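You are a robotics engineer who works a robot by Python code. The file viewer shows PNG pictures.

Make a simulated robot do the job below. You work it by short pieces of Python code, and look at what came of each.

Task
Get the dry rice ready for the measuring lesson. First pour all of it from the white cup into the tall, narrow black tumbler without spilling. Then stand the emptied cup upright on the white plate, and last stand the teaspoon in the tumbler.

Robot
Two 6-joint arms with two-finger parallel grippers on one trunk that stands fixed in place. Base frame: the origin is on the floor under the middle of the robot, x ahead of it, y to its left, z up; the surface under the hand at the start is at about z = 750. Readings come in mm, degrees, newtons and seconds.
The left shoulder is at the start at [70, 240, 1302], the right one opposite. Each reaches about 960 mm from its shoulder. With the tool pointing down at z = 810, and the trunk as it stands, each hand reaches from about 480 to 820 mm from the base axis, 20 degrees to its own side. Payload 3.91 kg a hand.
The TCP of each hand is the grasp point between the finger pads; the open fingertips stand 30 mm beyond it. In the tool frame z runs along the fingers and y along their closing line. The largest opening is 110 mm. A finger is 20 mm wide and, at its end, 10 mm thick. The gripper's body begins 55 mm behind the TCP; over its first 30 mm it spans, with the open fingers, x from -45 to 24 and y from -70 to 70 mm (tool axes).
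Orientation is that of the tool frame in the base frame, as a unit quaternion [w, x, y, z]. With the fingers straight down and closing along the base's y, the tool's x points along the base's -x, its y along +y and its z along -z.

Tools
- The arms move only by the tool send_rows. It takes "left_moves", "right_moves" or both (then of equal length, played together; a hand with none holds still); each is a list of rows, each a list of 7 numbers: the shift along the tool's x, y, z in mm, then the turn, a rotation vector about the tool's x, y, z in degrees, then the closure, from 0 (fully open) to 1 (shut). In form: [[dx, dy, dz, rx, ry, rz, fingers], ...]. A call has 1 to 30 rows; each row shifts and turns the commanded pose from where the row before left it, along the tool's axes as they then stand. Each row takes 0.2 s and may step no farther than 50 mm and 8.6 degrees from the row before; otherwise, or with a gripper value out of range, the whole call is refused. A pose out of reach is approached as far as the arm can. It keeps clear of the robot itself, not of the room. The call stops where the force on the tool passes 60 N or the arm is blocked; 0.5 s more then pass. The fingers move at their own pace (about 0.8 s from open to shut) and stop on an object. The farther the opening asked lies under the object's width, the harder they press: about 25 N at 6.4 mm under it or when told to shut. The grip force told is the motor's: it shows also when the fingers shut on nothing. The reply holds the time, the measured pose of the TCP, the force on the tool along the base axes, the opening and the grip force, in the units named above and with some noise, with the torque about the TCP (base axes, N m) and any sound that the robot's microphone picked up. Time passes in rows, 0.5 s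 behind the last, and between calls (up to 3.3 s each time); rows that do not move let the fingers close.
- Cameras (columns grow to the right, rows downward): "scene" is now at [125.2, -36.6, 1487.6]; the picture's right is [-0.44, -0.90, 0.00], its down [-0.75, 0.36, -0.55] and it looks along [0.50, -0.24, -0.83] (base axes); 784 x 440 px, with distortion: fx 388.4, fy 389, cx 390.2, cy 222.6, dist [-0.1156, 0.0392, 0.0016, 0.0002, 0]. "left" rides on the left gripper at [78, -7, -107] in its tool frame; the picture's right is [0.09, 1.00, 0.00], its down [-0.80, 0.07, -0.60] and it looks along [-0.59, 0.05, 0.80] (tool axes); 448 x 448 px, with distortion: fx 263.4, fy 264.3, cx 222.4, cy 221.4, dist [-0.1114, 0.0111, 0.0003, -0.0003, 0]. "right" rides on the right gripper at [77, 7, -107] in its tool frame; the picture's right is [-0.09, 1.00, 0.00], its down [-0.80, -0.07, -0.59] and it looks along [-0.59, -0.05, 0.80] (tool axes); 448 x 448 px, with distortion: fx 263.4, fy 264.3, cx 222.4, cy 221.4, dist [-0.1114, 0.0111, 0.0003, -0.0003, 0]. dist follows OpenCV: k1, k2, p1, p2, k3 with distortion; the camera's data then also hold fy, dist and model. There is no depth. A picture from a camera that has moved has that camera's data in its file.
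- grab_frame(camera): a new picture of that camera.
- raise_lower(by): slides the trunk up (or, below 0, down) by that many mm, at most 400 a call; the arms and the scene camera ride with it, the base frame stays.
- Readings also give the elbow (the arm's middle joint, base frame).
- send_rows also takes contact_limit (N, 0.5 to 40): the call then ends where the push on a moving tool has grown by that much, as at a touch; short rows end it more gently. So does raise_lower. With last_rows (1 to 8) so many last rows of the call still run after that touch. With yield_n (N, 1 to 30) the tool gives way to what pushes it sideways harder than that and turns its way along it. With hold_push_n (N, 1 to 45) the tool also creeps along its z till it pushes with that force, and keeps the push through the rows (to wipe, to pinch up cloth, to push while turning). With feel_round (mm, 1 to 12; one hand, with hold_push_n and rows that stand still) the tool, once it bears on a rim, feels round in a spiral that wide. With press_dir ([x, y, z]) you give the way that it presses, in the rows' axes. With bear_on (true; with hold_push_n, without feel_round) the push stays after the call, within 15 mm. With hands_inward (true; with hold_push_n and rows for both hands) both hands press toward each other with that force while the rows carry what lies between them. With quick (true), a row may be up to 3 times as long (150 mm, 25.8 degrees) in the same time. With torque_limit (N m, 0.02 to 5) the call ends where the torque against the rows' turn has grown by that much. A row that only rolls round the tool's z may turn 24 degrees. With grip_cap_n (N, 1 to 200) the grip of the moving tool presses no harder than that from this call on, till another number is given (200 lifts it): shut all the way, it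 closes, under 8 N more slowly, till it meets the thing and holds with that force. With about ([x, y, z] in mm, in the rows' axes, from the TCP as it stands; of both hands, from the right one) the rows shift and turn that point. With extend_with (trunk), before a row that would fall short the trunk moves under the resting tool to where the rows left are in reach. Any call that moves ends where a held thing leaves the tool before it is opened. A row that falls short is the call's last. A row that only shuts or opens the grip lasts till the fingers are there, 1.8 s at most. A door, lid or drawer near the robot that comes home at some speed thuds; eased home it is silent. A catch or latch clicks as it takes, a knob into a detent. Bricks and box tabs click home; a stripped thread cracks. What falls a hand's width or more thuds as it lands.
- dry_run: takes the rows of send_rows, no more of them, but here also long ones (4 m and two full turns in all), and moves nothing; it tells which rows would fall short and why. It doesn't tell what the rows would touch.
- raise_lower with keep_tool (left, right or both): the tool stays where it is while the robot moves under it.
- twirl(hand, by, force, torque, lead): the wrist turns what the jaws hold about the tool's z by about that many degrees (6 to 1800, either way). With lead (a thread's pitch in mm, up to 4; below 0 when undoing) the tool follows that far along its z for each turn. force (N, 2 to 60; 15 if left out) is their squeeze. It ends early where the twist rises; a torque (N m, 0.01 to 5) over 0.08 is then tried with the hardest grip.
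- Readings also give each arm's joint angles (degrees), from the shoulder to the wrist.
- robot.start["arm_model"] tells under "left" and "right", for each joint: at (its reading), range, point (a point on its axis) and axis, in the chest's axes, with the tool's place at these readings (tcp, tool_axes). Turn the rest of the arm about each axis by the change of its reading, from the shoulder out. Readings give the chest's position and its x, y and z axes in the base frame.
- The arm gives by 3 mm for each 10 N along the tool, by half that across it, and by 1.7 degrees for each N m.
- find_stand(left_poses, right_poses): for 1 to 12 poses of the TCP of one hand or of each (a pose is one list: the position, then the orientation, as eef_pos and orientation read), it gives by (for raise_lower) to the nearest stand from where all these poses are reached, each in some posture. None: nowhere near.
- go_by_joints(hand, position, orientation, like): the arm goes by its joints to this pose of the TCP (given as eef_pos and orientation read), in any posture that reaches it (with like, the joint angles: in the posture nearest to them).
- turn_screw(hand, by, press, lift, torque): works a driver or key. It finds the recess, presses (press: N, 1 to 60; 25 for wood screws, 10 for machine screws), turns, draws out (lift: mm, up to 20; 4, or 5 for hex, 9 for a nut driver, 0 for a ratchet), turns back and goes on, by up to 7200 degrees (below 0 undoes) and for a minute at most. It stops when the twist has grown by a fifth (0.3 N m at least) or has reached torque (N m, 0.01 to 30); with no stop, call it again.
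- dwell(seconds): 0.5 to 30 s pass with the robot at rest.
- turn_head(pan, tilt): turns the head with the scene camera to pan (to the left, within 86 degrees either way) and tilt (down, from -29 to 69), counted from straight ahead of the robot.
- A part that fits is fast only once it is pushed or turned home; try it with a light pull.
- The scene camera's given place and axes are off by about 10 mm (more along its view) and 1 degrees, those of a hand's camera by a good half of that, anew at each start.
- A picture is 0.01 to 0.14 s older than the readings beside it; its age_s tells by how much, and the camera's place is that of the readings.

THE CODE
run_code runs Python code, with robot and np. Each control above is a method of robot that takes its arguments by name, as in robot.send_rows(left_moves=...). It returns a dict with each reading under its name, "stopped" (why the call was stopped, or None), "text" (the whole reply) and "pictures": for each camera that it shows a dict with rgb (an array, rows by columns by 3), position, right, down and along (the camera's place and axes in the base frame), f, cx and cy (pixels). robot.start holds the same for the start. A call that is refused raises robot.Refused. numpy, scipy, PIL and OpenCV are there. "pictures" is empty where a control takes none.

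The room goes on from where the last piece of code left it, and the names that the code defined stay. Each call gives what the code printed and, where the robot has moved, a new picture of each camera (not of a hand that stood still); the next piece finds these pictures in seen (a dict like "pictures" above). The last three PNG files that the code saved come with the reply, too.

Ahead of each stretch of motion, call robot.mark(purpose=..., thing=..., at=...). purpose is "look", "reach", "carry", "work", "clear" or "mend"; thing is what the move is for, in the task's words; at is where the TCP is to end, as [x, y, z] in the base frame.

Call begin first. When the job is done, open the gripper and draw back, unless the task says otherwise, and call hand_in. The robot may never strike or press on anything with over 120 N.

Request:
begin()

```text
The code runs in /workdir/runs/start0.
time_s: 0.0
left_eef_pos: [723.5, 238.2, 902.3]
left_orientation: [-0.001, 0.0, 1.0, 0.002]
left_ft_force: [0.2, 0.4, 0.0]
left_torque: [-0.03, 0.0, -0.01]
left_gripper_width: 109.9
left_finger_force: 0.1
left_joint angles: [43.9, 0.0, 0.0, 61.4, 0.0, -105.1, 0.0]
left_elbow: [368.1, 240.1, 1019.1]
right_eef_pos: [371.9, -442.0, 1206.1]
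right_orientation: [0.0, 0.0, 1.0, 0.0]
right_ft_force: [-0.3, 0.4, 0.5]
right_torque: [-0.02, 0.02, 0.0]
right_gripper_width: 110.0
right_finger_force: 0.0
right_joint angles: [16.8, 91.9, 0.0, 128.6, -78.0, 101.8, -140.4]
right_elbow: [85.9, -650.7, 1321.5]
trunk travel left (down, up): [-797.0, 143.0]
chest position: [3.5, -0.9, 1302.3]
chest axes: [[1.0, 0.0, -0.0028], [0.0, 1.0, 0.0014], [0.0028, -0.0014, 1.0]]
head pan, tilt: [-25.9, 56.4]
at 0 s; pictures: scene, right, left
```

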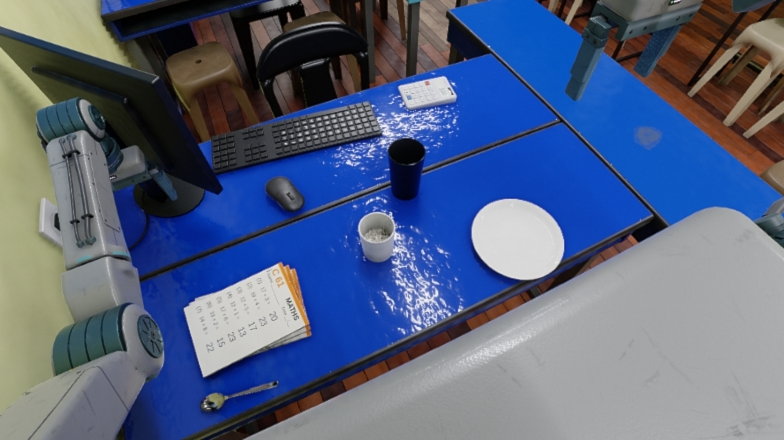

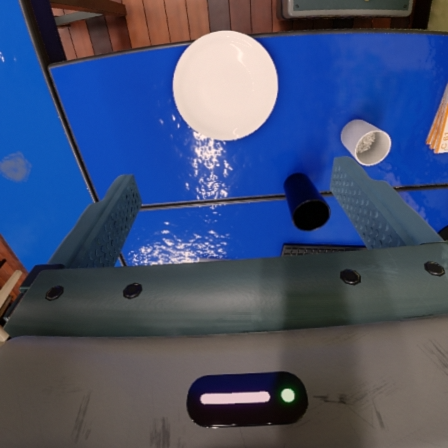

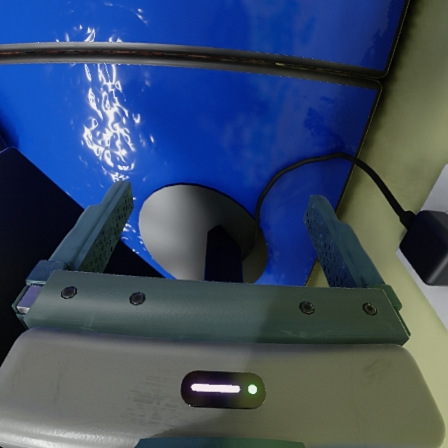

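```python
import cv2, json
from PIL import Image
s=robot.start
print(s.keys())
for k,v in s.items():
    if k not in('pictures','text'): print(k,v)
for c,p in s['pictures'].items():
    print(c,{k:(v if k!='rgb' else v.shape) for k,v in p.items()})
P0=s['pictures']
def up(p,box,f,name):
    im=Image.fromarray(p['rgb'] if isinstance(p,dict) else p).crop(box)
    im.resize((int(im.width*f),int(im.height*f)),Image.BICUBIC).save(name)
up(P0['scene'],(0,0,784,440),2,'a.png')
up(P0['scene'],(330,120,470,280),6,'b.png')
up(P0['right'],(150,10,448,260),4,'c.png')
```

```text
dict_keys(['stopped', 'text', 'time_s', 'left_eef_pos', 'left_orientation', 'left_ft_force', 'left_torque', 'left_gripper_width', 'left_finger_force', 'left_joint angles', 'left_elbow', 'right_eef_pos', 'right_orientation', 'right_ft_force', 'right_torque', 'right_gripper_width', 'right_finger_force', 'right_joint angles', 'right_elbow', 'trunk travel left (down, up)', 'chest position', 'chest axes', 'head pan, tilt', 'pictures', 'arm_model'])
stopped None
time_s 0.0
left_eef_pos [723.5, 238.2, 902.3]
left_orientation [-0.001, 0.0, 1.0, 0.002]
left_ft_force [0.2, 0.4, 0.0]
left_torque [-0.03, 0.0, -0.01]
left_gripper_width 109.9
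left_finger_force 0.1
left_joint angles [43.9, 0.0, 0.0, 61.4, 0.0, -105.1, 0.0]
left_elbow [368.1, 240.1, 1019.1]
right_eef_pos [371.9, -442.0, 1206.1]
right_orientation [0.0, 0.0, 1.0, 0.0]
right_ft_force [-0.3, 0.4, 0.5]
right_torque [-0.02, 0.02, 0.0]
right_gripper_width 110.0
right_finger_force 0.0
right_joint angles [16.8, 91.9, 0.0, 128.6, -78.0, 101.8, -140.4]
right_elbow [85.9, -650.7, 1321.5]
trunk travel left (down, up) [-797.0, 143.0]
chest position [3.5, -0.9, 1302.3]
chest axes [[1.0, 0.0, -0.0028], [0.0, 1.0, 0.0014], [0.0028, -0.0014, 1.0]]
head pan, tilt [-25.9, 56.4]
arm_model {'left': {'at': [43.89, 0.04, 0.0, 61.36, 0.03, -105.15, -0.02], 'range': [[-66.0, 170.0], [-23.0, 147.0], [0.0, 0.0], [2.0, 144.0], [-164.0, 164.0], [-115.0, 115.0], [-172.0, 172.0]], 'point': [[66.3, 167.6, 0.7], [66.3, 241.8, 0.5], [151.9, 241.7, -87.8], [365.8, 241.6, -280.2], [482.2, 241.7, -268.9], [718.2, 241.9, -203.8], [718.4, 241.8, -258.8]], 'axis': [[0.0, -1.0, 0.0014], [0.7187, 0.0009, 0.6954], [0.0, 0.0, 0.0], [0.0004, -1.0, 0.0009], [-0.964, -0.0007, -0.2658], [0.0003, -1.0, 0.0015], [-0.0047, 0.0015, 1.0]], 'slides': [False, False, False, False, False, False, False], 'tcp': [719.1, 241.6, -393.8], 'tool_axes': [[-1.0, 0.0001, -0.0047], [0.0001, 1.0, -0.0015], [0.0047, -0.0015, -1.0]]}, 'right': {'at': [16.78, 91.91, 0.0, 128.62, -78.03, 101.82, -140.43], 'range': [[-66.0, 170.0], [-23.0, 147.0], [0.0, 0.0], [2.0, 144.0], [-164.0, 164.0], [-115.0, 115.0], [-172.0, 172.0]], 'point': [[66.3, -164.0, 1.1], [66.3, -238.2, 1.2], [65.1, -361.1, 5.3], [81.5, -648.0, 20.7], [180.1, -591.7, 48.7], [364.5, -438.9, 99.3], [364.8, -439.0, 44.3]], 'axis': [[0.0, -1.0, 0.0014], [-0.9566, -0.0004, -0.2914], [0.0, 0.0, 0.0], [-0.2913, 0.0347, 0.956], [0.7534, 0.6241, 0.2069], [-0.6371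, 0.7708, -0.0052], [0.0049, -0.0026, -1.0]], 'slides': [False, False, False, False, False, False, False], 'tcp': [365.4, -439.4, -90.7], 'tool_axes': [[-1.0, 0.0, -0.0049], [0.0, 1.0, -0.0026], [0.0049, -0.0026, -1.0]]}}
scene {'position': array([ 125.2,  -36.6, 1487.6]), 'right': array([-0.4373, -0.8993,  0.    ]), 'down': array([-0.7503,  0.3648, -0.5513]), 'along': array([ 0.4958, -0.2411, -0.8343]), 'f': 388.4, 'cx': 390.2, 'cy': 222.6, 'fy': 389.0, 'dist': array([-0.1156,  0.0392,  0.0016,  0.0002,  0.    ]), 'model': 'radial', 'age_s': 0.12, 'rgb': (440, 784, 3)}
right {'position': array([ 296.6, -435.6, 1314. ]), 'right': array([0.0886, 0.996 , 0.0012]), 'down': array([ 0.8017, -0.072 ,  0.5933]), 'along': array([ 0.5911, -0.0516, -0.8049]), 'f': 263.4, 'cx': 222.4, 'cy': 221.4, 'fy': 264.3, 'dist': array([-0.1114,  0.0111,  0.0003, -0.0003,  0.    ]), 'model': 'radial', 'age_s': 0.105, 'rgb': (448, 448, 3)}
left {'position': array([ 648.2,  233.4, 1010.5]), 'right': array([-0.0893,  0.996 ,  0.0011]), 'down': array([0.8016, 0.0711, 0.5937]), 'along': array([ 0.5912,  0.0539, -0.8047]), 'f': 263.4, 'cx': 222.4, 'cy': 221.4, 'fy': 264.3, 'dist': array([-0.1114,  0.0111,  0.0003, -0.0003,  0.    ]), 'model': 'radial', 'age_s': 0.118, 'rgb': (448, 448, 3)}
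at 0 s; pictures: a.png, b.png, c.png
```

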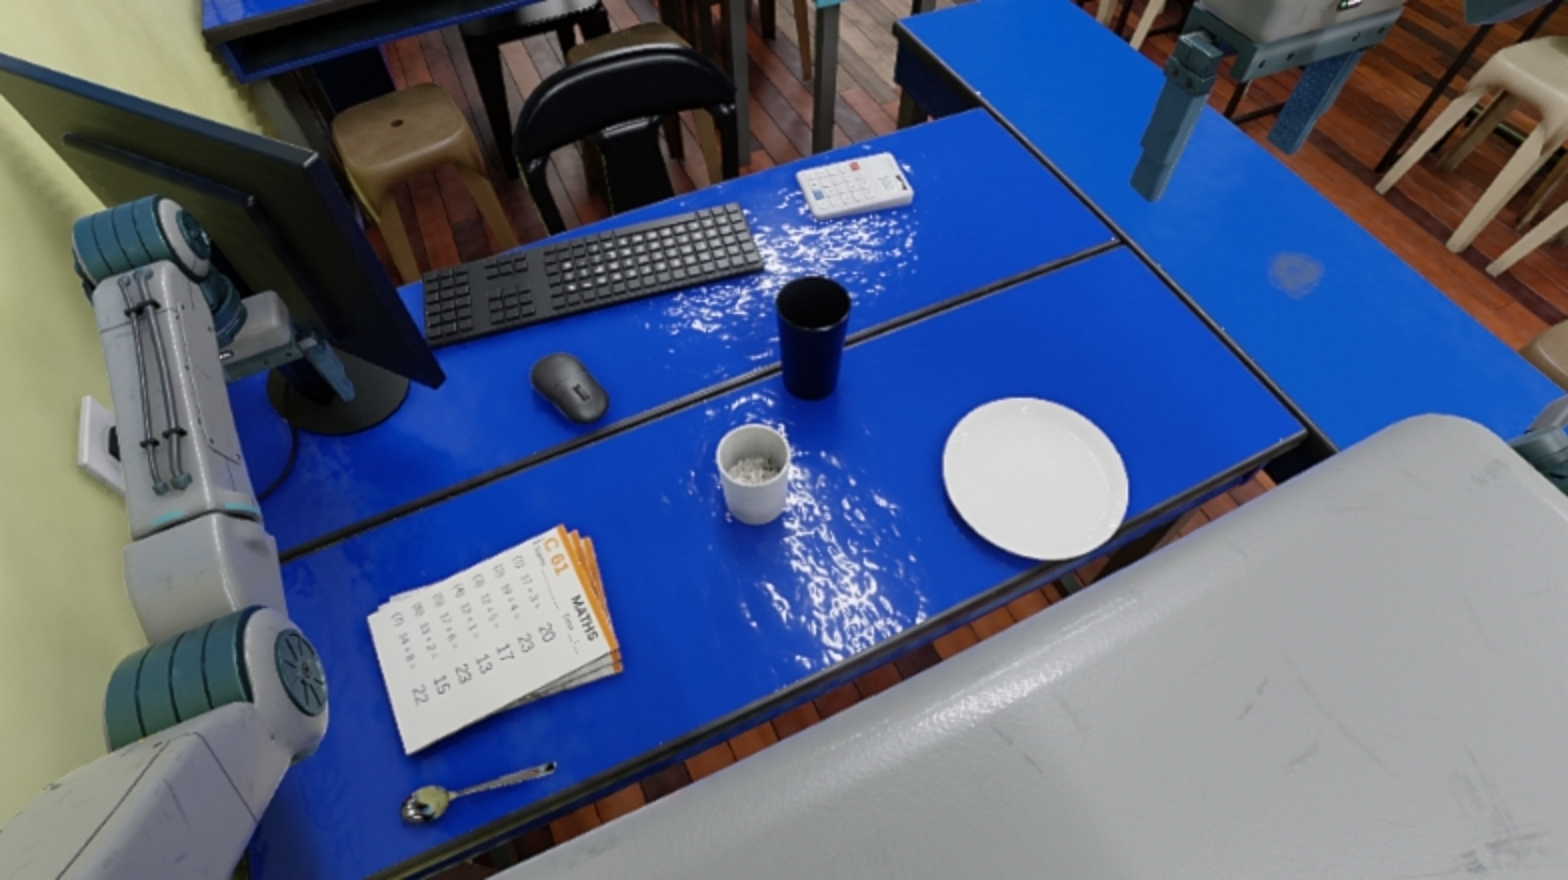

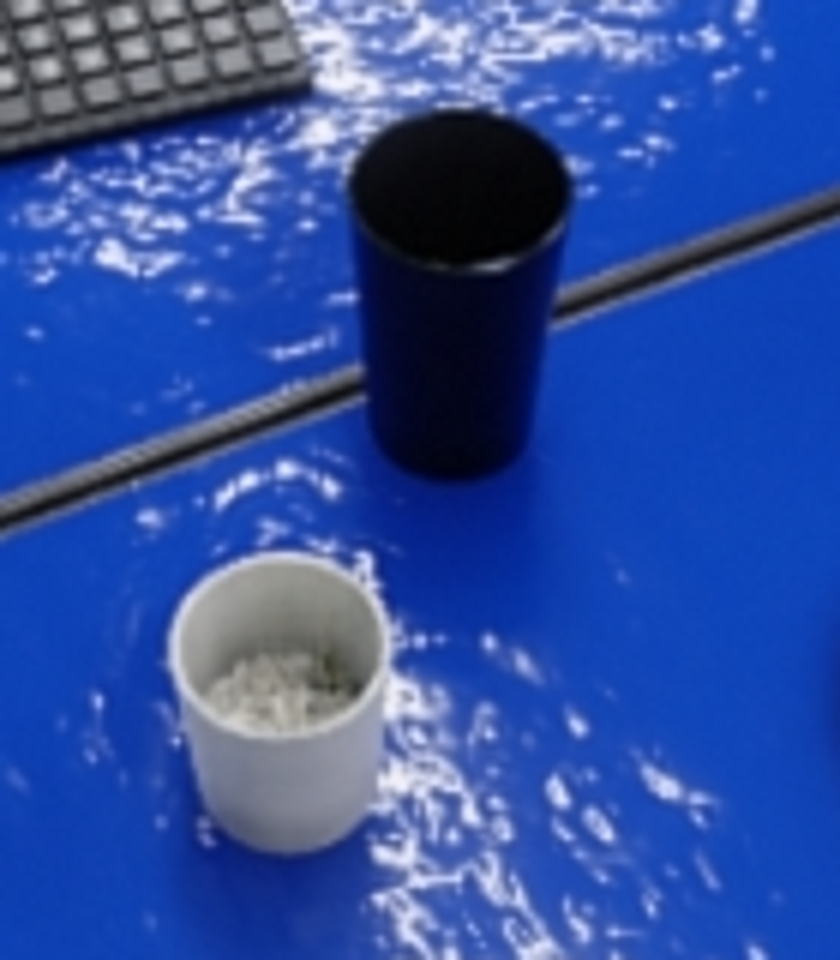

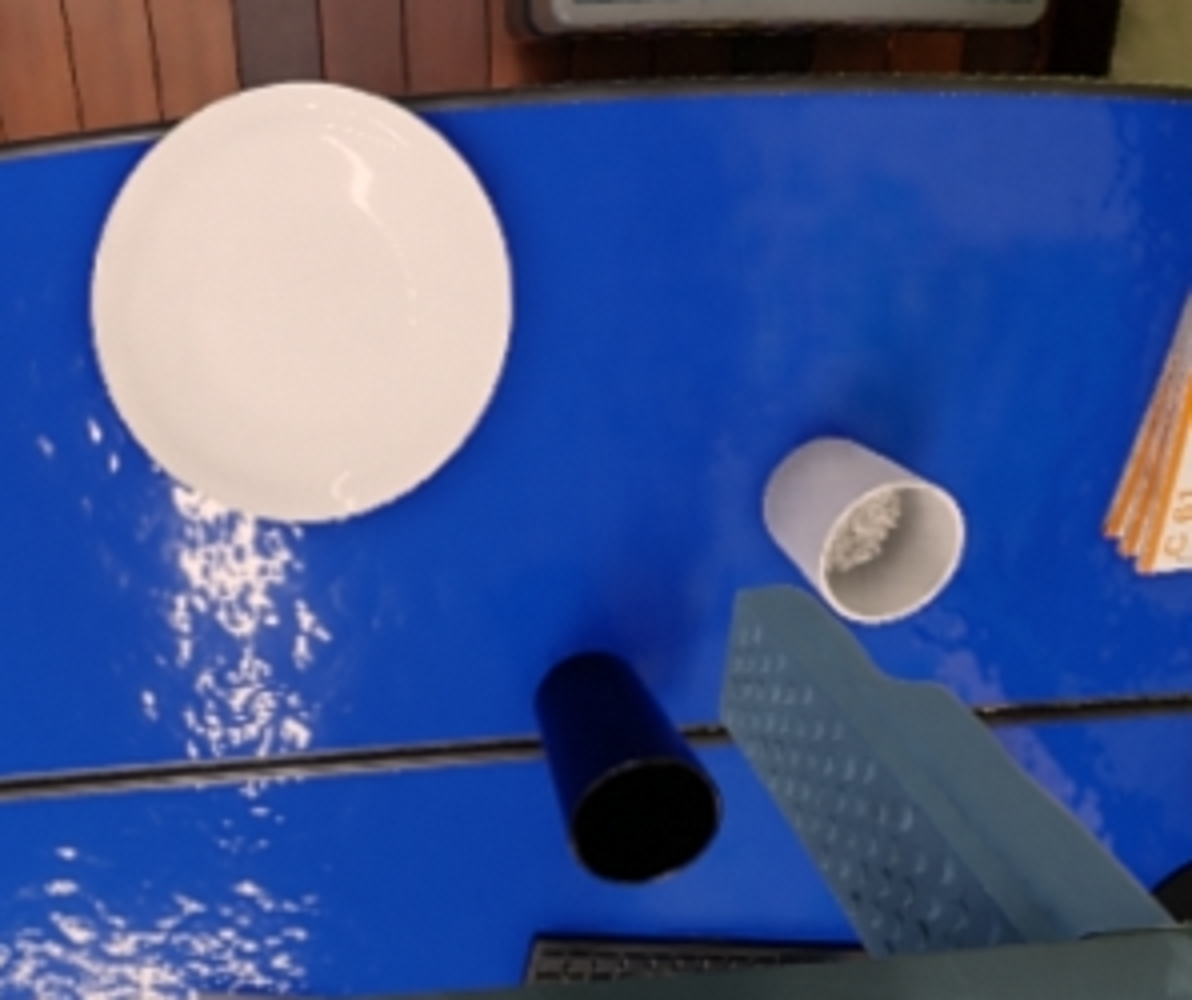

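```python
from scipy.spatial.transform import Rotation as Rot, Slerp
from scipy.optimize import least_squares
np.set_printoptions(precision=2,suppress=True,linewidth=160)
def K(p): return np.array([[p['f'],0,p['cx']],[0,p.get('fy',p['f']),p['cy']],[0,0,1.]])
def Rc(p): return np.array([p['right'],p['down'],p['along']]).T
def ray(p,uv):
    uv=np.array(uv,float).reshape(-1,1,2)
    n=cv2.undistortPointsIter(uv,K(p),np.array(p['dist'],float),None,None,(cv2.TERM_CRITERIA_COUNT|cv2.TERM_CRITERIA_EPS,50,1e-9)).reshape(-1,2)
    d=np.c_[n,np.ones(len(n))]@Rc(p).T
    return d/np.linalg.norm(d,axis=1)[:,None]
def onz(p,uv,z):
    d=ray(p,uv); o=np.array(p['position'])
    return o+d*((z-o[2])/d[:,2])[:,None]
def proj(p,X):
    X=np.array(X,float).reshape(-1,3)
    c=(X-p['position'])@Rc(p)
    return cv2.projectPoints(c,np.zeros(3),np.zeros(3),K(p),np.array(p['dist'],float))[0].reshape(-1,2)
def tri(obs):
    A=np.zeros((3,3));b=np.zeros(3)
    for p,uv in obs:
        d=ray(p,uv)[0];M=np.eye(3)-np.outer(d,d);A+=M;b+=M@p['position']
    X=np.linalg.solve(A,b)
    return X,[np.linalg.norm(np.cross(X-p['position'],ray(p,uv)[0])) for p,uv in obs]
S=P0['scene'];Rr=P0['right']
sb=lambda x,y:(330+x/6-.5,120+y/6-.5)
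rc=lambda x,y:(150+x/4-.5,10+y/4-.5)
sa=lambda x,y:(x/2-.5,y/2-.5)
print('tumbler rim',tri([(S,sb(461,190)),(Rr,rc(645,820))]))
print('cup rim',tri([(S,sb(280,645)),(Rr,rc(892,552))]))
print('plate',tri([(S,sa(1035,478)),(Rr,rc(302,302))]))
print('desk corner',tri([(S,sa(1305,432)),(Rr,(51,66))]))
print('desk corner2',tri([(S,sa(1122,245)),(Rr,(97,206))]))
print('kbd corner',tri([(S,sb(312,88)),(Rr,rc(535,937))]))
print('spoon',onz(S,[sa(403,813),sa(450,795),sa(555,767)],755))
print('desk edge',onz(S,[sa(1305,432),sa(400,866),sa(800,680)],750))
print('paper',onz(S,[sa(408,755),sa(622,672),sa(562,525),sa(368,617)],755))
```

```text
tumbler rim (array([ 585.17, -298.47,  930.52]), [np.float64(6.5388910745901985), np.float64(6.538891074590316)])
cup rim (array([ 481.71, -184.08,  882.85]), [np.float64(4.7901268342248216), np.float64(4.790126834224848)])
plate (array([ 368.56, -436.44,  833.25]), [np.float64(1.2926159554762464), np.float64(1.2926159554763175)])
desk corner (array([ 291.44, -729.39,  837.09]), [np.float64(9.030994304230754), np.float64(9.03099430423084)])
desk corner2 (array([ 584.85, -734.83,  842.47]), [np.float64(7.250984338745463), np.float64(7.250984338745432)])
kbd corner (array([ 750.28, -320.53,  822.74]), [np.float64(7.985924620349579), np.float64(7.985924620349526)])
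spoon [[356.13 227.46 755.  ]
 [353.64 184.03 755.  ]
 [337.34  88.81 755.  ]]
desk edge [[ 305.53 -829.48  750.  ]
 [ 315.26  241.53  750.  ]
 [ 315.03 -148.71  750.  ]]
paper [[404.62 211.92 755.  ]
 [394.45   2.54 755.  ]
 [572.61   6.81 755.  ]
 [557.97 221.56 755.  ]]
at 0 s; pictures: none, as the robot has not moved
```

```python
def q2R(q): return Rot.from_quat([q[1],q[2],q[3],q[0]]).as_matrix()
def R2q(R):
    q=Rot.from_matrix(R).as_quat(); return [q[3],q[0],q[1],q[2]]
def tips(pos,q,w):
    R=q2R(q);pts=[]
    for sy in(-1,1):
        for (x,y) in ((-10,w/2),(10,w/2),(10,w/2+10),(-10,w/2+10)):
            pts.append(np.array(pos)+R@np.array([x,sy*y,30]))
    return np.array(pts)
def overlay(p,box,f,name,pts=(),lines=(),gamma=1):
    rgb=p['rgb']
    if gamma!=1: rgb=(255*(rgb/255.)**gamma).astype(np.uint8)
    im=np.array(Image.fromarray(rgb).crop(box).resize((int((box[2]-box[0])*f),int((box[3]-box[1])*f)),Image.BICUBIC))
    T=lambda uv:((uv+.5-np.array(box[:2]))*f)
    if len(pts):
        for uv in T(proj(p,pts)): cv2.circle(im,tuple(int(v) for v in uv),2,(255,0,0),-1)
    for L in lines:
        cv2.polylines(im,[T(proj(p,L)).astype(np.int32)],False,(0,255,0),1)
    Image.fromarray(im).save(name)
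tr=tips(s['right_eef_pos'],s['right_orientation'],110);tl=tips(s['left_eef_pos'],s['left_orientation'],110)
overlay(S,(540,0,720,120),6,'a.png',tr)
overlay(S,(90,130,220,230),8,'b.png',tl)
overlay(Rr,(60,120,448,280),3.5,'c.png',tr)
```

```text
at 0 s; pictures: a.png, b.png, c.png
```

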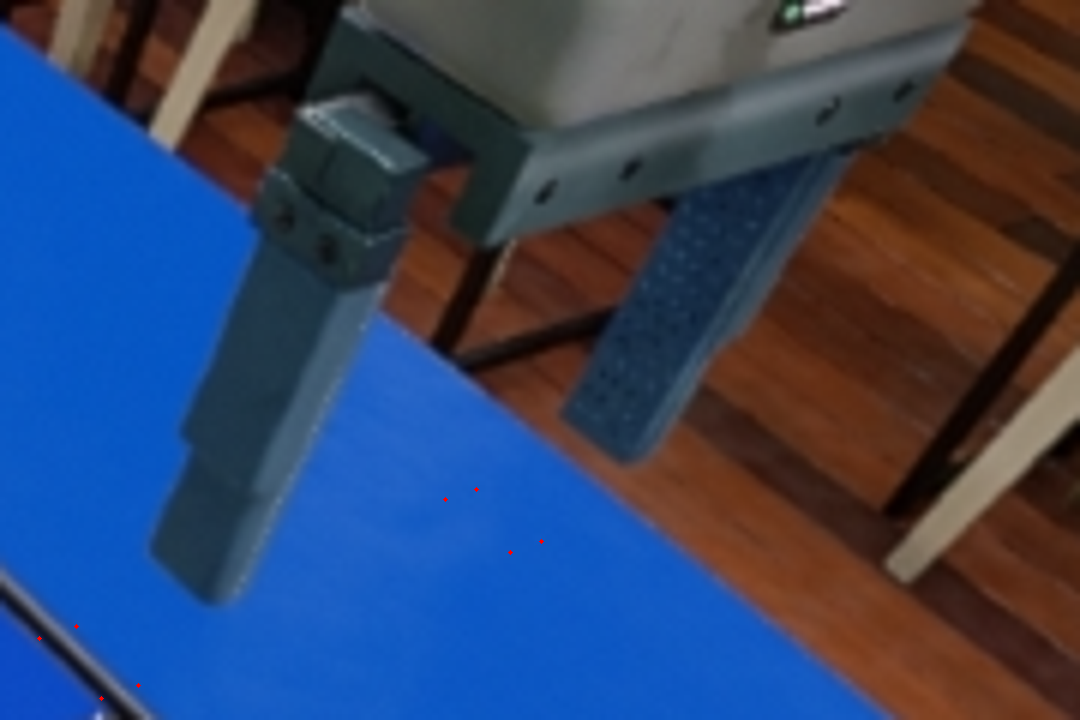

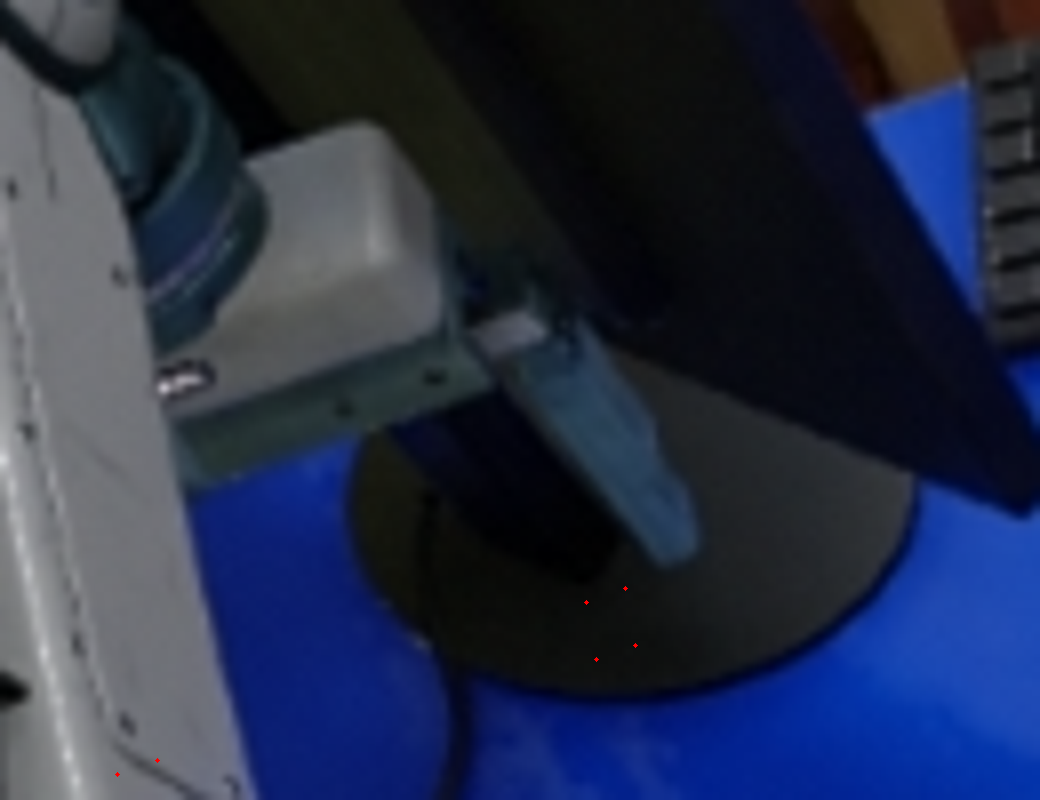

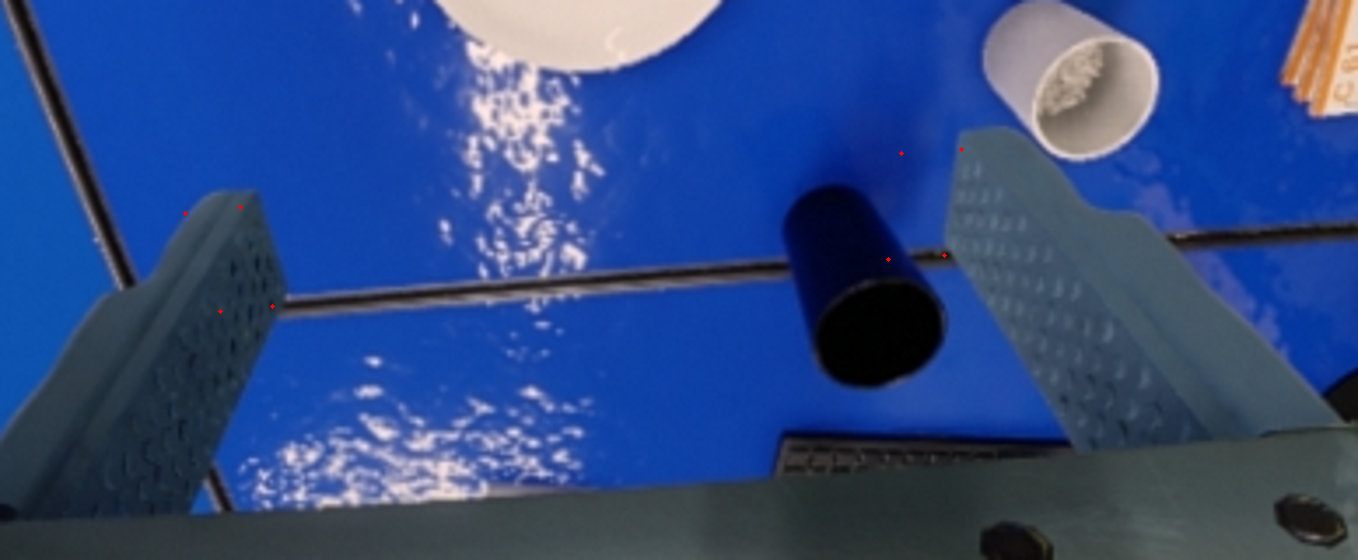

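```python
def avg(cam,n=6):
    fr=[robot.grab_frame(camera=cam)['pictures'][cam] for i in range(n)]
    p=dict(fr[-1]);p['rgb']=np.mean([f['rgb'].astype(float) for f in fr],0).round().astype(np.uint8)
    for k in('position','right','down','along'): p[k]=np.mean([f[k] for f in fr],0)
    return p
r=robot.grab_frame(camera='scene');print(r['text'])
S=avg('scene');Rr=avg('right');Ll=avg('left')
print(S['position'],Rr['position'],Ll['position'])
def grid(p,box,f,name,gamma=1,step=10):
    rgb=p['rgb']
    if gamma!=1: rgb=(255*(rgb/255.)**gamma).astype(np.uint8)
    im=np.array(Image.fromarray(rgb).crop(box).resize((int((box[2]-box[0])*f),int((box[3]-box[1])*f)),Image.BICUBIC))
    Image.fromarray(im).save(name)
grid(Rr,(0,0,448,300),3.5,'a.png')
grid(Ll,(0,0,448,300),3.5,'b.png',.7)
grid(S,(100,180,330,440),5,'c.png',.7)
```

```text
taken
[ 125.2  -36.6 1487.6] [ 296.6 -435.6 1314. ] [ 648.2  233.4 1010.5]
at 0 s; pictures: a.png, b.png, c.png
```

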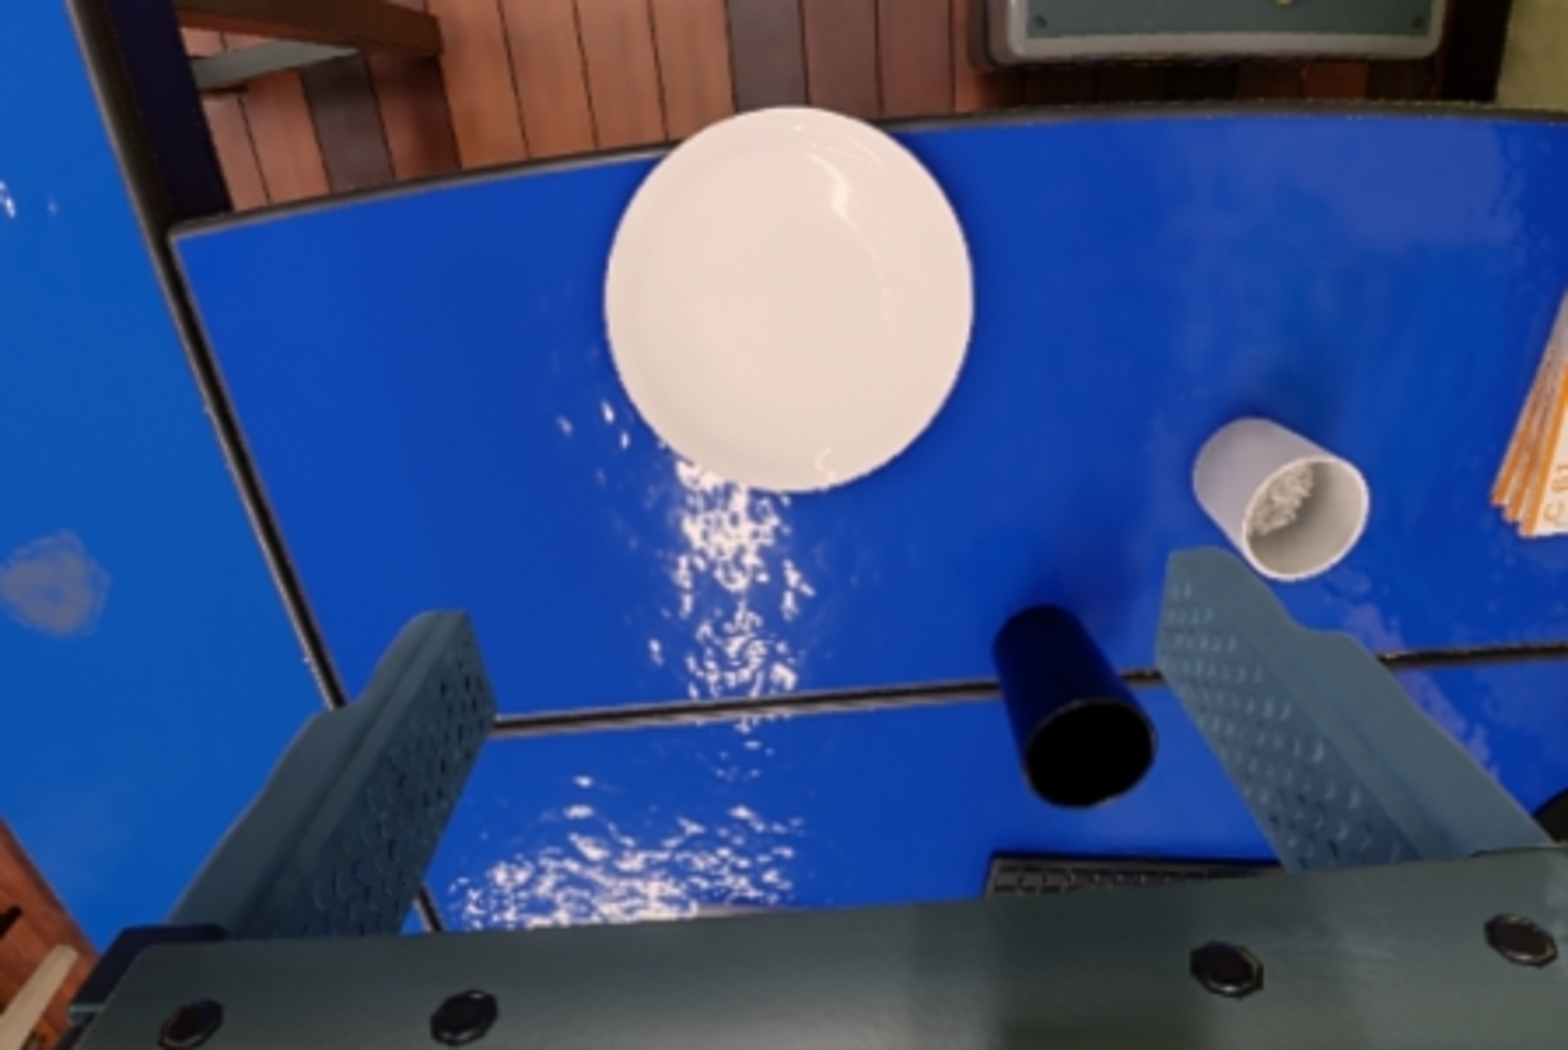

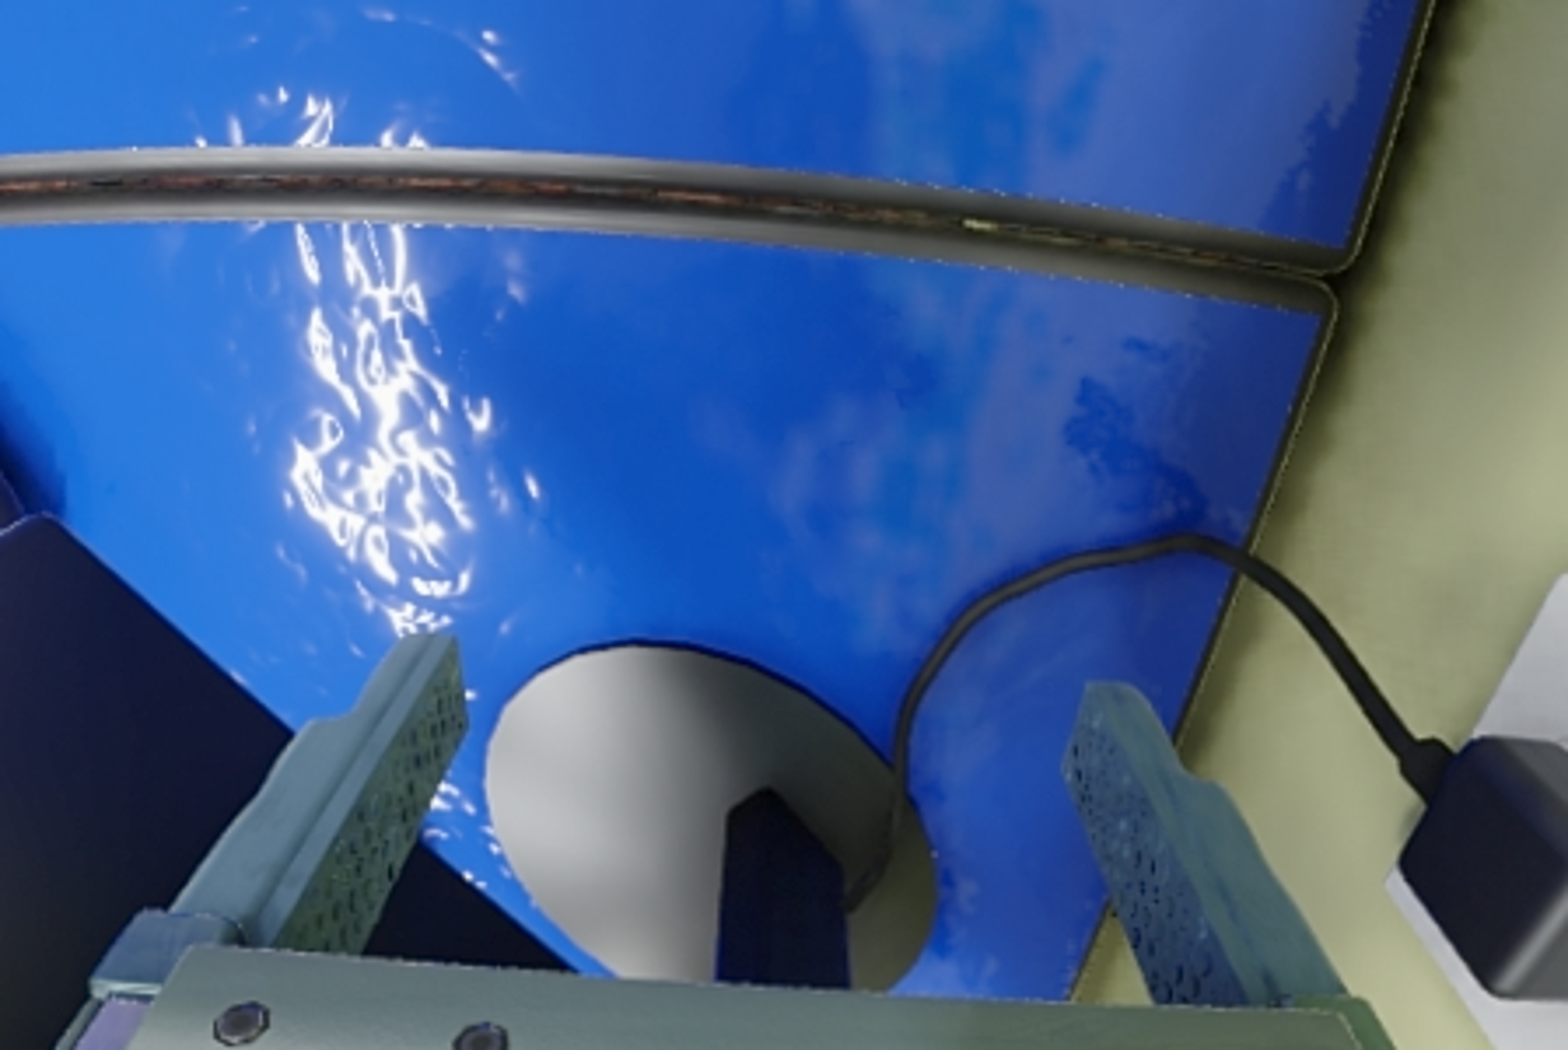

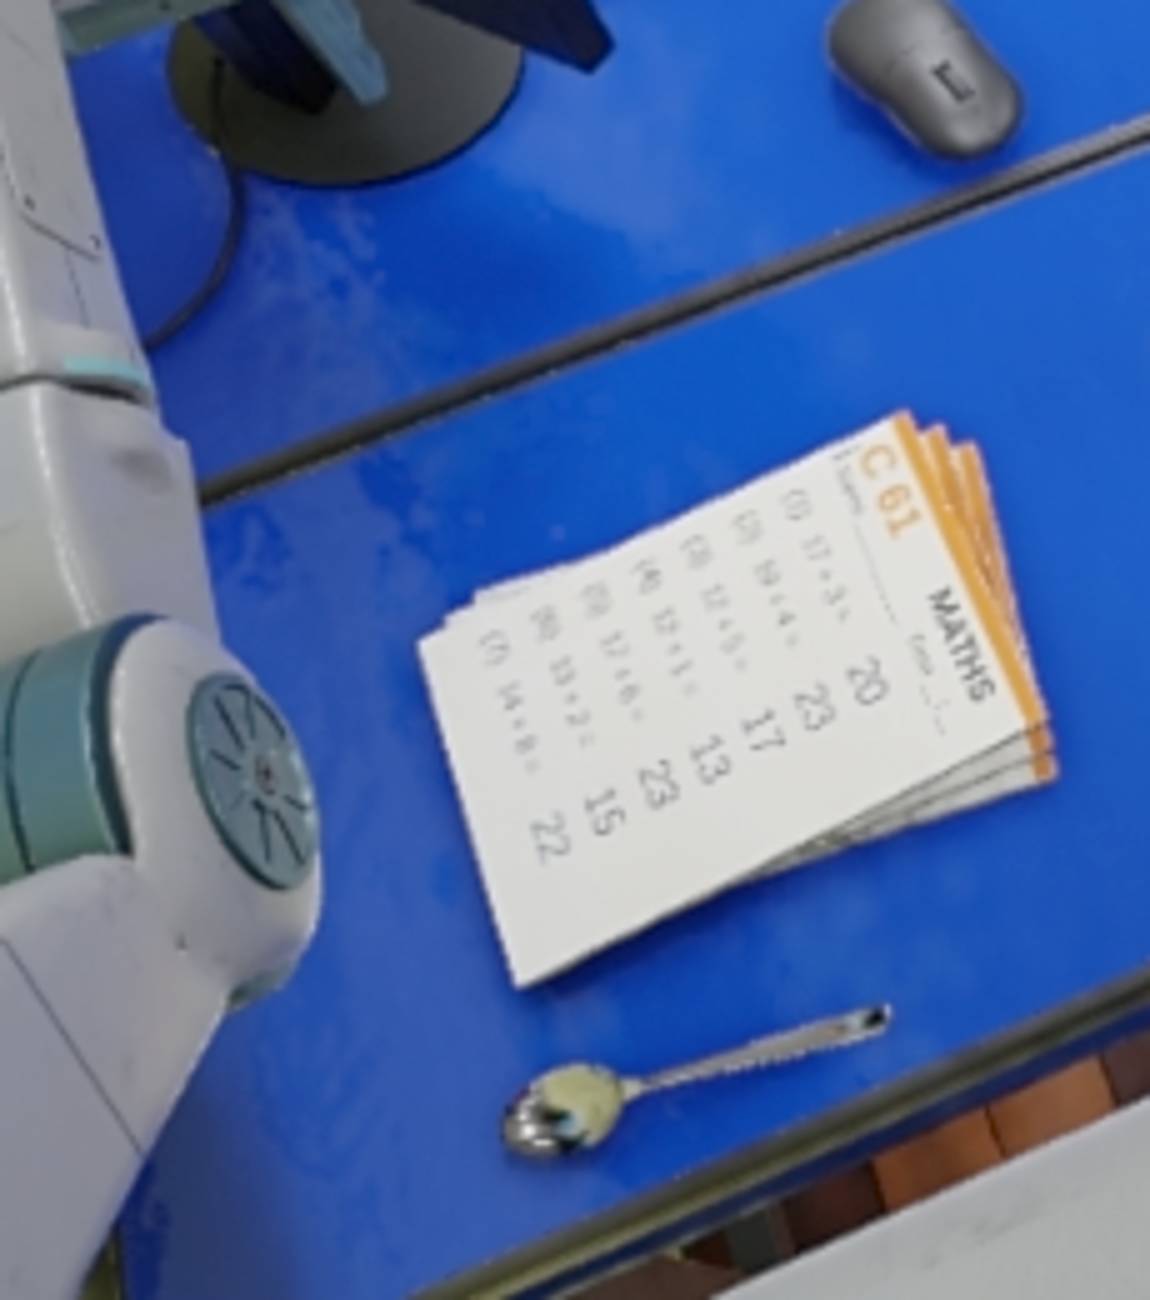

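```python
from scipy.ndimage import map_coordinates, gaussian_filter
def corr(p,d):
    q=dict(p);R=Rc(p);U,_,Vt=np.linalg.svd(R);R=U@Vt
    R2=R@Rot.from_rotvec(np.radians(d[3:6])).as_matrix()
    q['position']=np.array(p['position'])+R@d[:3];q['right'],q['down'],q['along']=R2.T
    return q
def Z(x0,y0,f): return lambda x,y:(x0+x/f-.5,y0+y/f-.5)
h35=Z(0,0,3.5);s6=Z(540,0,6);s8=Z(90,130,8);s5=Z(100,180,5)
def edge_refine(img,pts,nrm,sign,w=3):
    out=[];t=np.arange(-w,w+.01,.1)
    for p_,n_ in zip(pts,nrm):
        xy=p_+t[:,None]*n_
        v=map_coordinates(img,[xy[:,1],xy[:,0]],order=3,mode='nearest')
        g=np.gradient(v)*sign;i=np.argmax(g);out.append((*xy[i],g[i]*10))
    return np.array(out)
def ell_edge(img,c,a,b,ang,sign,w=2.5,n=36,rng=(0,360)):
    th=np.radians(np.linspace(*rng,n,endpoint=False));A=np.radians(ang);M=np.array([[np.cos(A),-np.sin(A)],[np.sin(A),np.cos(A)]])
    pts=np.c_[a*np.cos(th),b*np.sin(th)]@M.T+c;nr=np.c_[np.cos(th)/a,np.sin(th)/b]@M.T;nr/=np.linalg.norm(nr,axis=1)[:,None]
    return edge_refine(img,pts,nr,sign,w)[:,:2]
def ell_from(pts):
    (cx,cy),(A,B),ang=cv2.fitEllipse(np.array(pts,np.float32));return np.array([cx,cy]),A/2,B/2,ang
red=lambda p:p['rgb'][...,0].astype(float)
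plS=ell_edge(red(S),*ell_from([sa(*v) for v in[(943,465),(1020,397),(1128,490),(1050,559),(975,530),(1095,425),(965,417)]]),-1)
plR=ell_edge(red(Rr),*ell_from([h35(*v) for v in[(604,300),(790,107),(973,300),(790,492),(660,435),(920,165),(660,165)]]),-1)
cupS=[sb(*v) for v in[(168,648),(280,550),(392,640),(280,740),(200,580),(360,577),(200,713),(362,710)]]
cupR=[rc(*v) for v in[(819,570),(842,512),(905,481),(952,497),(965,535),(935,595),(875,624),(832,605)]]
tumS=[sb(*v) for v in[(347,187),(380,130),(461,108),(540,131),(574,187),(545,245),(462,273),(380,246)]]
tumR=[rc(*v) for v in[(570,830),(595,780),(660,757),(705,775),(720,810),(695,860),(635,883),(588,868)]]
VIEWS={'S0':('scene',S),'R0':('right',Rr),'L0':('left',Ll)}
poseR0=(np.array(s['right_eef_pos']),q2R(s['right_orientation']));poseL0=(np.array(s['left_eef_pos']),q2R(s['left_orientation']))
# tool feature obs: view, pose, feature, uv, sigma
TO=[('R0',poseR0,'s-b',h35(191,1024),.5),('R0',poseR0,'s-a',h35(464,1017),.5),('R0',poseR0,'s+a',h35(1227,968),.5),('R0',poseR0,'s+b',h35(1521,940),.5),
('L0',poseL0,'s-b',h35(241,1023),.5),('L0',poseL0,'s-a',(137,298),.7),('L0',poseL0,'s+a',(307,307.7),.7),('L0',poseL0,'s+b',(370,309),.7),
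('S0',poseR0,'s+b',s6(547,192),.5),('S0',poseR0,'s+a',s6(631,168),.5),('S0',poseR0,'s-a',s6(828,110),.5),('S0',poseR0,'s-b',s6(903,91),.5),
('S0',poseL0,'s-b',s8(433,376),.5),('S0',poseL0,'s-a',s8(345,409),.5),
('R0',poseR0,'t+-',h35(467,612),1),('R0',poseR0,'t--',h35(496,712),1),('R0',poseR0,'t++',h35(1171,552),1),('R0',poseR0,'t-+',h35(1156,660),1),
('L0',poseL0,'t+-',h35(456,636),1),('L0',poseL0,'t--',h35(467,722),1),('L0',poseL0,'t++',h35(1089,683),1),('L0',poseL0,'t-+',h35(1062,768),1),
('S0',poseR0,'t--',s6(561,414),.8),('S0',poseR0,'t+-',s6(626,466),.8),('S0',poseR0,'t++',s6(240,597),1),('S0',poseL0,'t+-',s8(662,570),1)]
PO={'corner':[('S0',sa(1303,430),1),('R0',h35(176,241),.7)],
'kbd':[('S0',sb(310,75),1),('R0',h35(992,855),1)],
'pap1':[('S0',s5(905,408),.6),('R0',h35(1521,537),.6)],
'pap3':[('S0',s5(976,441),.6),('R0',h35(1490,503),.6)],
'stain':[('S0',sa(1296,274),1.2),('R0',h35(53,586),1.2)],
'monc':[('S0',s5(592,72),1.5),('L0',h35(44,513),1.5)],
'monf':[('S0',s5(317,115),1.5),('L0',h35(770,786),3)],
}
PO.pop('monf')
ONDESK=['corner']
LO={'seam':[('S0',[s5(210,497),s5(600,344),s5(1140,128),sb(10,520),sb(830,203),sa(1110,246)]),('R0',[h35(510,727),h35(900,695),h35(1400,661),h35(1560,654)]),('L0',[h35(10,188),h35(400,183),h35(800,207),h35(1300,271)])]}
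CO={'plate':[('S0',plS,1),('R0',plR,1)],'cup':[('S0',cupS,.6),('R0',cupR,.6)],'tum':[('S0',tumS,.6),('R0',tumR,.6)]}
par={'scene':np.zeros(6),'right':np.zeros(6),'left':np.zeros(6),'zd':np.array([750.]),'scr':np.array([24,32,55,-60.]),'tip':np.array([10,55,30.]),
'plate':np.array([380,-440,770,100.]),'cup':np.array([500,-170,830,37.]),'tum':np.array([610,-290,880,36.]),'seam':np.array([630,0.])}
def toolfeat(P,n):
    if n[0]=='s': return np.array([P['scr'][0],(1 if n[1]=='+' else -1)*P['scr'][1 if n[2]=='a' else 2],P['scr'][3]])
    return P['tip']*np.array([1 if n[1]=='+' else -1,1 if n[2]=='+' else -1,1])
EXTRA=[]
def BA(par,zs=5,verbose=True):
    for n,o in PO.items():
        if n not in par: par[n]=tri([(corr(VIEWS[v][1],par[VIEWS[v][0]]),uv) for v,uv,_ in o])[0]
    keys=list(par);sz=np.cumsum([0]+[len(par[k]) for k in keys])
    un=lambda x:{k:x[sz[i]:sz[i+1]] for i,k in enumerate(keys)}
    def res(x,det=False):
        P=un(x);C={v:corr(p,P[c]) for v,(c,p) in VIEWS.items()};r={}
        r['ps']=P['scene']/[10,10,16,1,1,1];r['pr']=P['right']/[6,6,10,.6,.6,.6];r['pl']=P['left']/[6,6,10,.6,.6,.6]
        r['zd']=(P['zd']-750)/zs;r['tip']=(P['tip']-[10,55,30])/[.7,.3,.7];r['scr']=np.array([(P['scr'][0]-24)/1.5])
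        for i,(v,(t,R),n,uv,sg) in enumerate(TO): r[f'T{i}{v}{n}']=(proj(C[v],t+R@toolfeat(P,n))[0]-uv)/sg
        for n,o in PO.items():
            for v,uv,sg in o: r[n+v]=(proj(C[v],P[n])[0]-uv)/sg
            if n in ONDESK: r[n+'z']=(P[n][2]-P['zd'])/1.
        for n,o in LO.items():
            for v,uv in o:
                X=onz(C[v],uv,P['zd'][0]-1);d=np.linalg.norm(X-C[v]['position'],axis=1)
                r[n+v]=(X[:,0]-P[n][0]-P[n][1]*X[:,1]/1000)/d*C[v]['f']/1.
        for n,o in CO.items():
            for v,uv,sg in o:
                X=onz(C[v],uv,P[n][2]);d=np.linalg.norm(X-C[v]['position'],axis=1)
                e=X-P[n][:3];u=e/np.linalg.norm(e,axis=1)[:,None];Q=P[n][:3]+u*P[n][3]
                a=proj(C[v],Q);b=proj(C[v],Q+np.cross([0,0,1],u));t=(b-a)/np.linalg.norm(b-a,axis=1)[:,None];w=np.array(uv)-a
                r[n+v]=(w[:,0]*t[:,1]-w[:,1]*t[:,0])/sg
        for i,f in enumerate(EXTRA): r[f'ex{i}']=f(P,C)
        return r if det else np.concatenate([np.ravel(v) for v in r.values()])
    o=least_squares(res,np.concatenate([par[k] for k in keys]),loss='soft_l1',f_scale=1.5,x_scale='jac')
    sd=un(np.sqrt(np.diag(np.linalg.pinv(o.jac.T@o.jac))));P=un(o.x)
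    if verbose:
        for k in keys: print(k,P[k],'+-',sd[k])
        print({k:round(float(np.abs(v).max()),1) for k,v in res(o.x,True).items() if np.abs(v).max()>1.2})
    return P
par=BA(par,zs=10)
```

```text
scene [-5.77  8.89  9.81 -0.87 -0.98 -0.49] +- [2.77 2.28 1.17 0.22 0.19 0.09]
right [-5.39  1.45  9.48 -0.14 -0.22  0.03] +- [0.23 0.62 0.95 0.16 0.15 0.09]
left [-0.16 -7.99 -6.86  0.13 -0.22  0.12] +- [0.36 0.82 1.04 0.3  0.19 0.13]
zd [744.28] +- [3.06]
scr [ 23.29  24.61  44.84 -62.91] +- [0.51 0.3  0.52 0.91]
tip [ 9.36 55.1  29.89] +- [0.23 0.26 0.7 ]
plate [ 391.54 -445.67  767.86   99.7 ] +- [1.23 1.09 2.55 0.48]
cup [ 503.25 -169.5   833.46   36.36] +- [1.41 0.71 2.39 0.34]
tum [ 621.1  -291.87  876.71   38.79] +- [1.78 0.89 2.42 0.41]
seam [654.13  -3.27] +- [1.38 2.84]
corner [ 310.03 -788.29  744.25] +- [2.05 2.75 3.19]
kbd [ 810.34 -316.53  751.01] +- [6.75 2.48 7.53]
pap1 [551.72  28.57 764.21] +- [2.32 1.61 3.81]
pap3 [531.8    6.76 751.98] +- [2.21 1.55 3.83]
stain [ 505.61 -981.14  741.66] +- [ 8.66 21.81 20.27]
monc [703.82  97.43 852.9 ] +- [1.73 2.45 3.15]
{'pl': 1.3, 'seamS0': 1.6, 'plateR0': 2.4}
at 0 s; pictures: none, as the robot has not moved
```

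```python
def circ(c,r,R=np.eye(3),n=60):
    t=np.linspace(0,2*np.pi,n);return np.array(c)+np.c_[r*np.cos(t),r*np.sin(t),0*t]@R.T
Sc=corr(S,par['scene']);Rcc=corr(Rr,par['right']);Lc=corr(Ll,par['left']);zd=par['zd'][0]
c=par['cup'];t=par['tum']
Ls=[circ(c[:3],c[3]),circ([c[0],c[1],zd],33),circ(t[:3],t[3]),circ([t[0],t[1],zd],32),circ([c[0],c[1],zd+35],31)]
overlay(Sc,(330,120,470,280),6,'a.png',lines=Ls);overlay(Rcc,(270,100,410,240),7,'b.png',lines=Ls)
print('spoon',onz(Sc,[s5(500,1135),s5(625,1090),s5(760,1052),s5(892,1015)],zd+6))
print('wall',onz(Lc,[h35(1350,270),h35(1110,900)],zd))
print('edge',onz(Sc,[s5(420,1295),s5(1145,965)],zd))
print('paper',onz(Sc,[s5(515,988),s5(1055,777),s5(416,641)],zd+10))
AM=s['arm_model'];CH0=np.array(s['chest position']);CA=np.array(s['chest axes']).T
def FK(h,q,ch=CH0,ca=None,full=False):
    ca=CA if ca is None else ca
    m=AM[h];R=np.eye(3);t=np.zeros(3);pts=[]
    for i in range(7):
        p=np.array(m['point'][i]);pts.append(ch+ca@(R@p+t))
        if i==2: continue
        a=np.array(m['axis'][i]);Ri=Rot.from_rotvec(a/np.linalg.norm(a)*np.radians(q[i]-m['at'][i])).as_matrix()
        t=t+R@(p-Ri@p);R=R@Ri
    pos=ch+ca@(R@np.array(m['tcp'])+t);RR=ca@R@np.array(m['tool_axes']).T
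    return (pos,RR,np.array(pts)) if full else (pos,RR)
for h in('left','right'): print(FK(h,s[h+'_joint angles'],full=True),s[h+'_eef_pos'])
print(FK('right',[0]*7,full=True))
```

```text
spoon [[343.71 248.67 750.28]
 [340.68 202.87 750.28]
 [333.75 154.01 750.28]
 [326.75 106.1  750.28]]
wall [[649.65 389.   744.28]
 [883.21 387.39 744.28]]
edge [[304.75 288.43 744.28]
 [307.26  16.64 744.28]]
paper [[390.62 231.44 754.28]
 [383.44  22.72 754.28]
 [541.5  242.62 754.28]]
(array([721.81, 240.83, 907.19]), array([[-1.,  0.,  0.],
       [ 0.,  1., -0.],
       [-0., -0., -1.]]), array([[  69.8 ,  166.7 , 1303.05],
       [  69.8 ,  240.9 , 1302.95],
       [ 155.17,  240.84, 1214.43],
       [ 368.56,  240.81, 1021.47],
       [ 484.99,  240.84, 1032.54],
       [ 721.11,  240.87, 1097.19],
       [ 721.25,  240.84, 1042.19]])) [723.5, 238.2, 902.3]
(array([ 368.75, -440.11, 1210.06]), array([[-1.,  0.,  0.],
       [ 0.,  1., -0.],
       [-0., -0., -1.]]), array([[  69.8 , -164.9 , 1302.98],
       [  69.8 , -239.1 , 1302.98],
       [  68.62, -362.01, 1306.89],
       [  85.07, -648.93, 1321.8 ],
       [ 183.76, -592.71, 1349.65],
       [ 368.32, -440.04, 1400.06],
       [ 368.49, -440.02, 1345.06]])) [371.9, -442.0, 1206.1]
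(array([  69.84, -239.24,  342.93]), array([[-1.,  0.,  0.],
       [ 0.,  1., -0.],
       [-0., -0., -1.]]), array([[  69.8 , -164.9 , 1302.98],
       [  69.8 , -239.1 , 1302.98],
       [  69.8 , -239.11, 1180.01],
       [  89.87, -239.11,  892.92],
       [  69.88, -239.11,  777.7 ],
       [  69.94, -239.15,  532.93],
       [  69.89, -239.17,  477.93]]))
at 0 s; pictures: a.png, b.png
```

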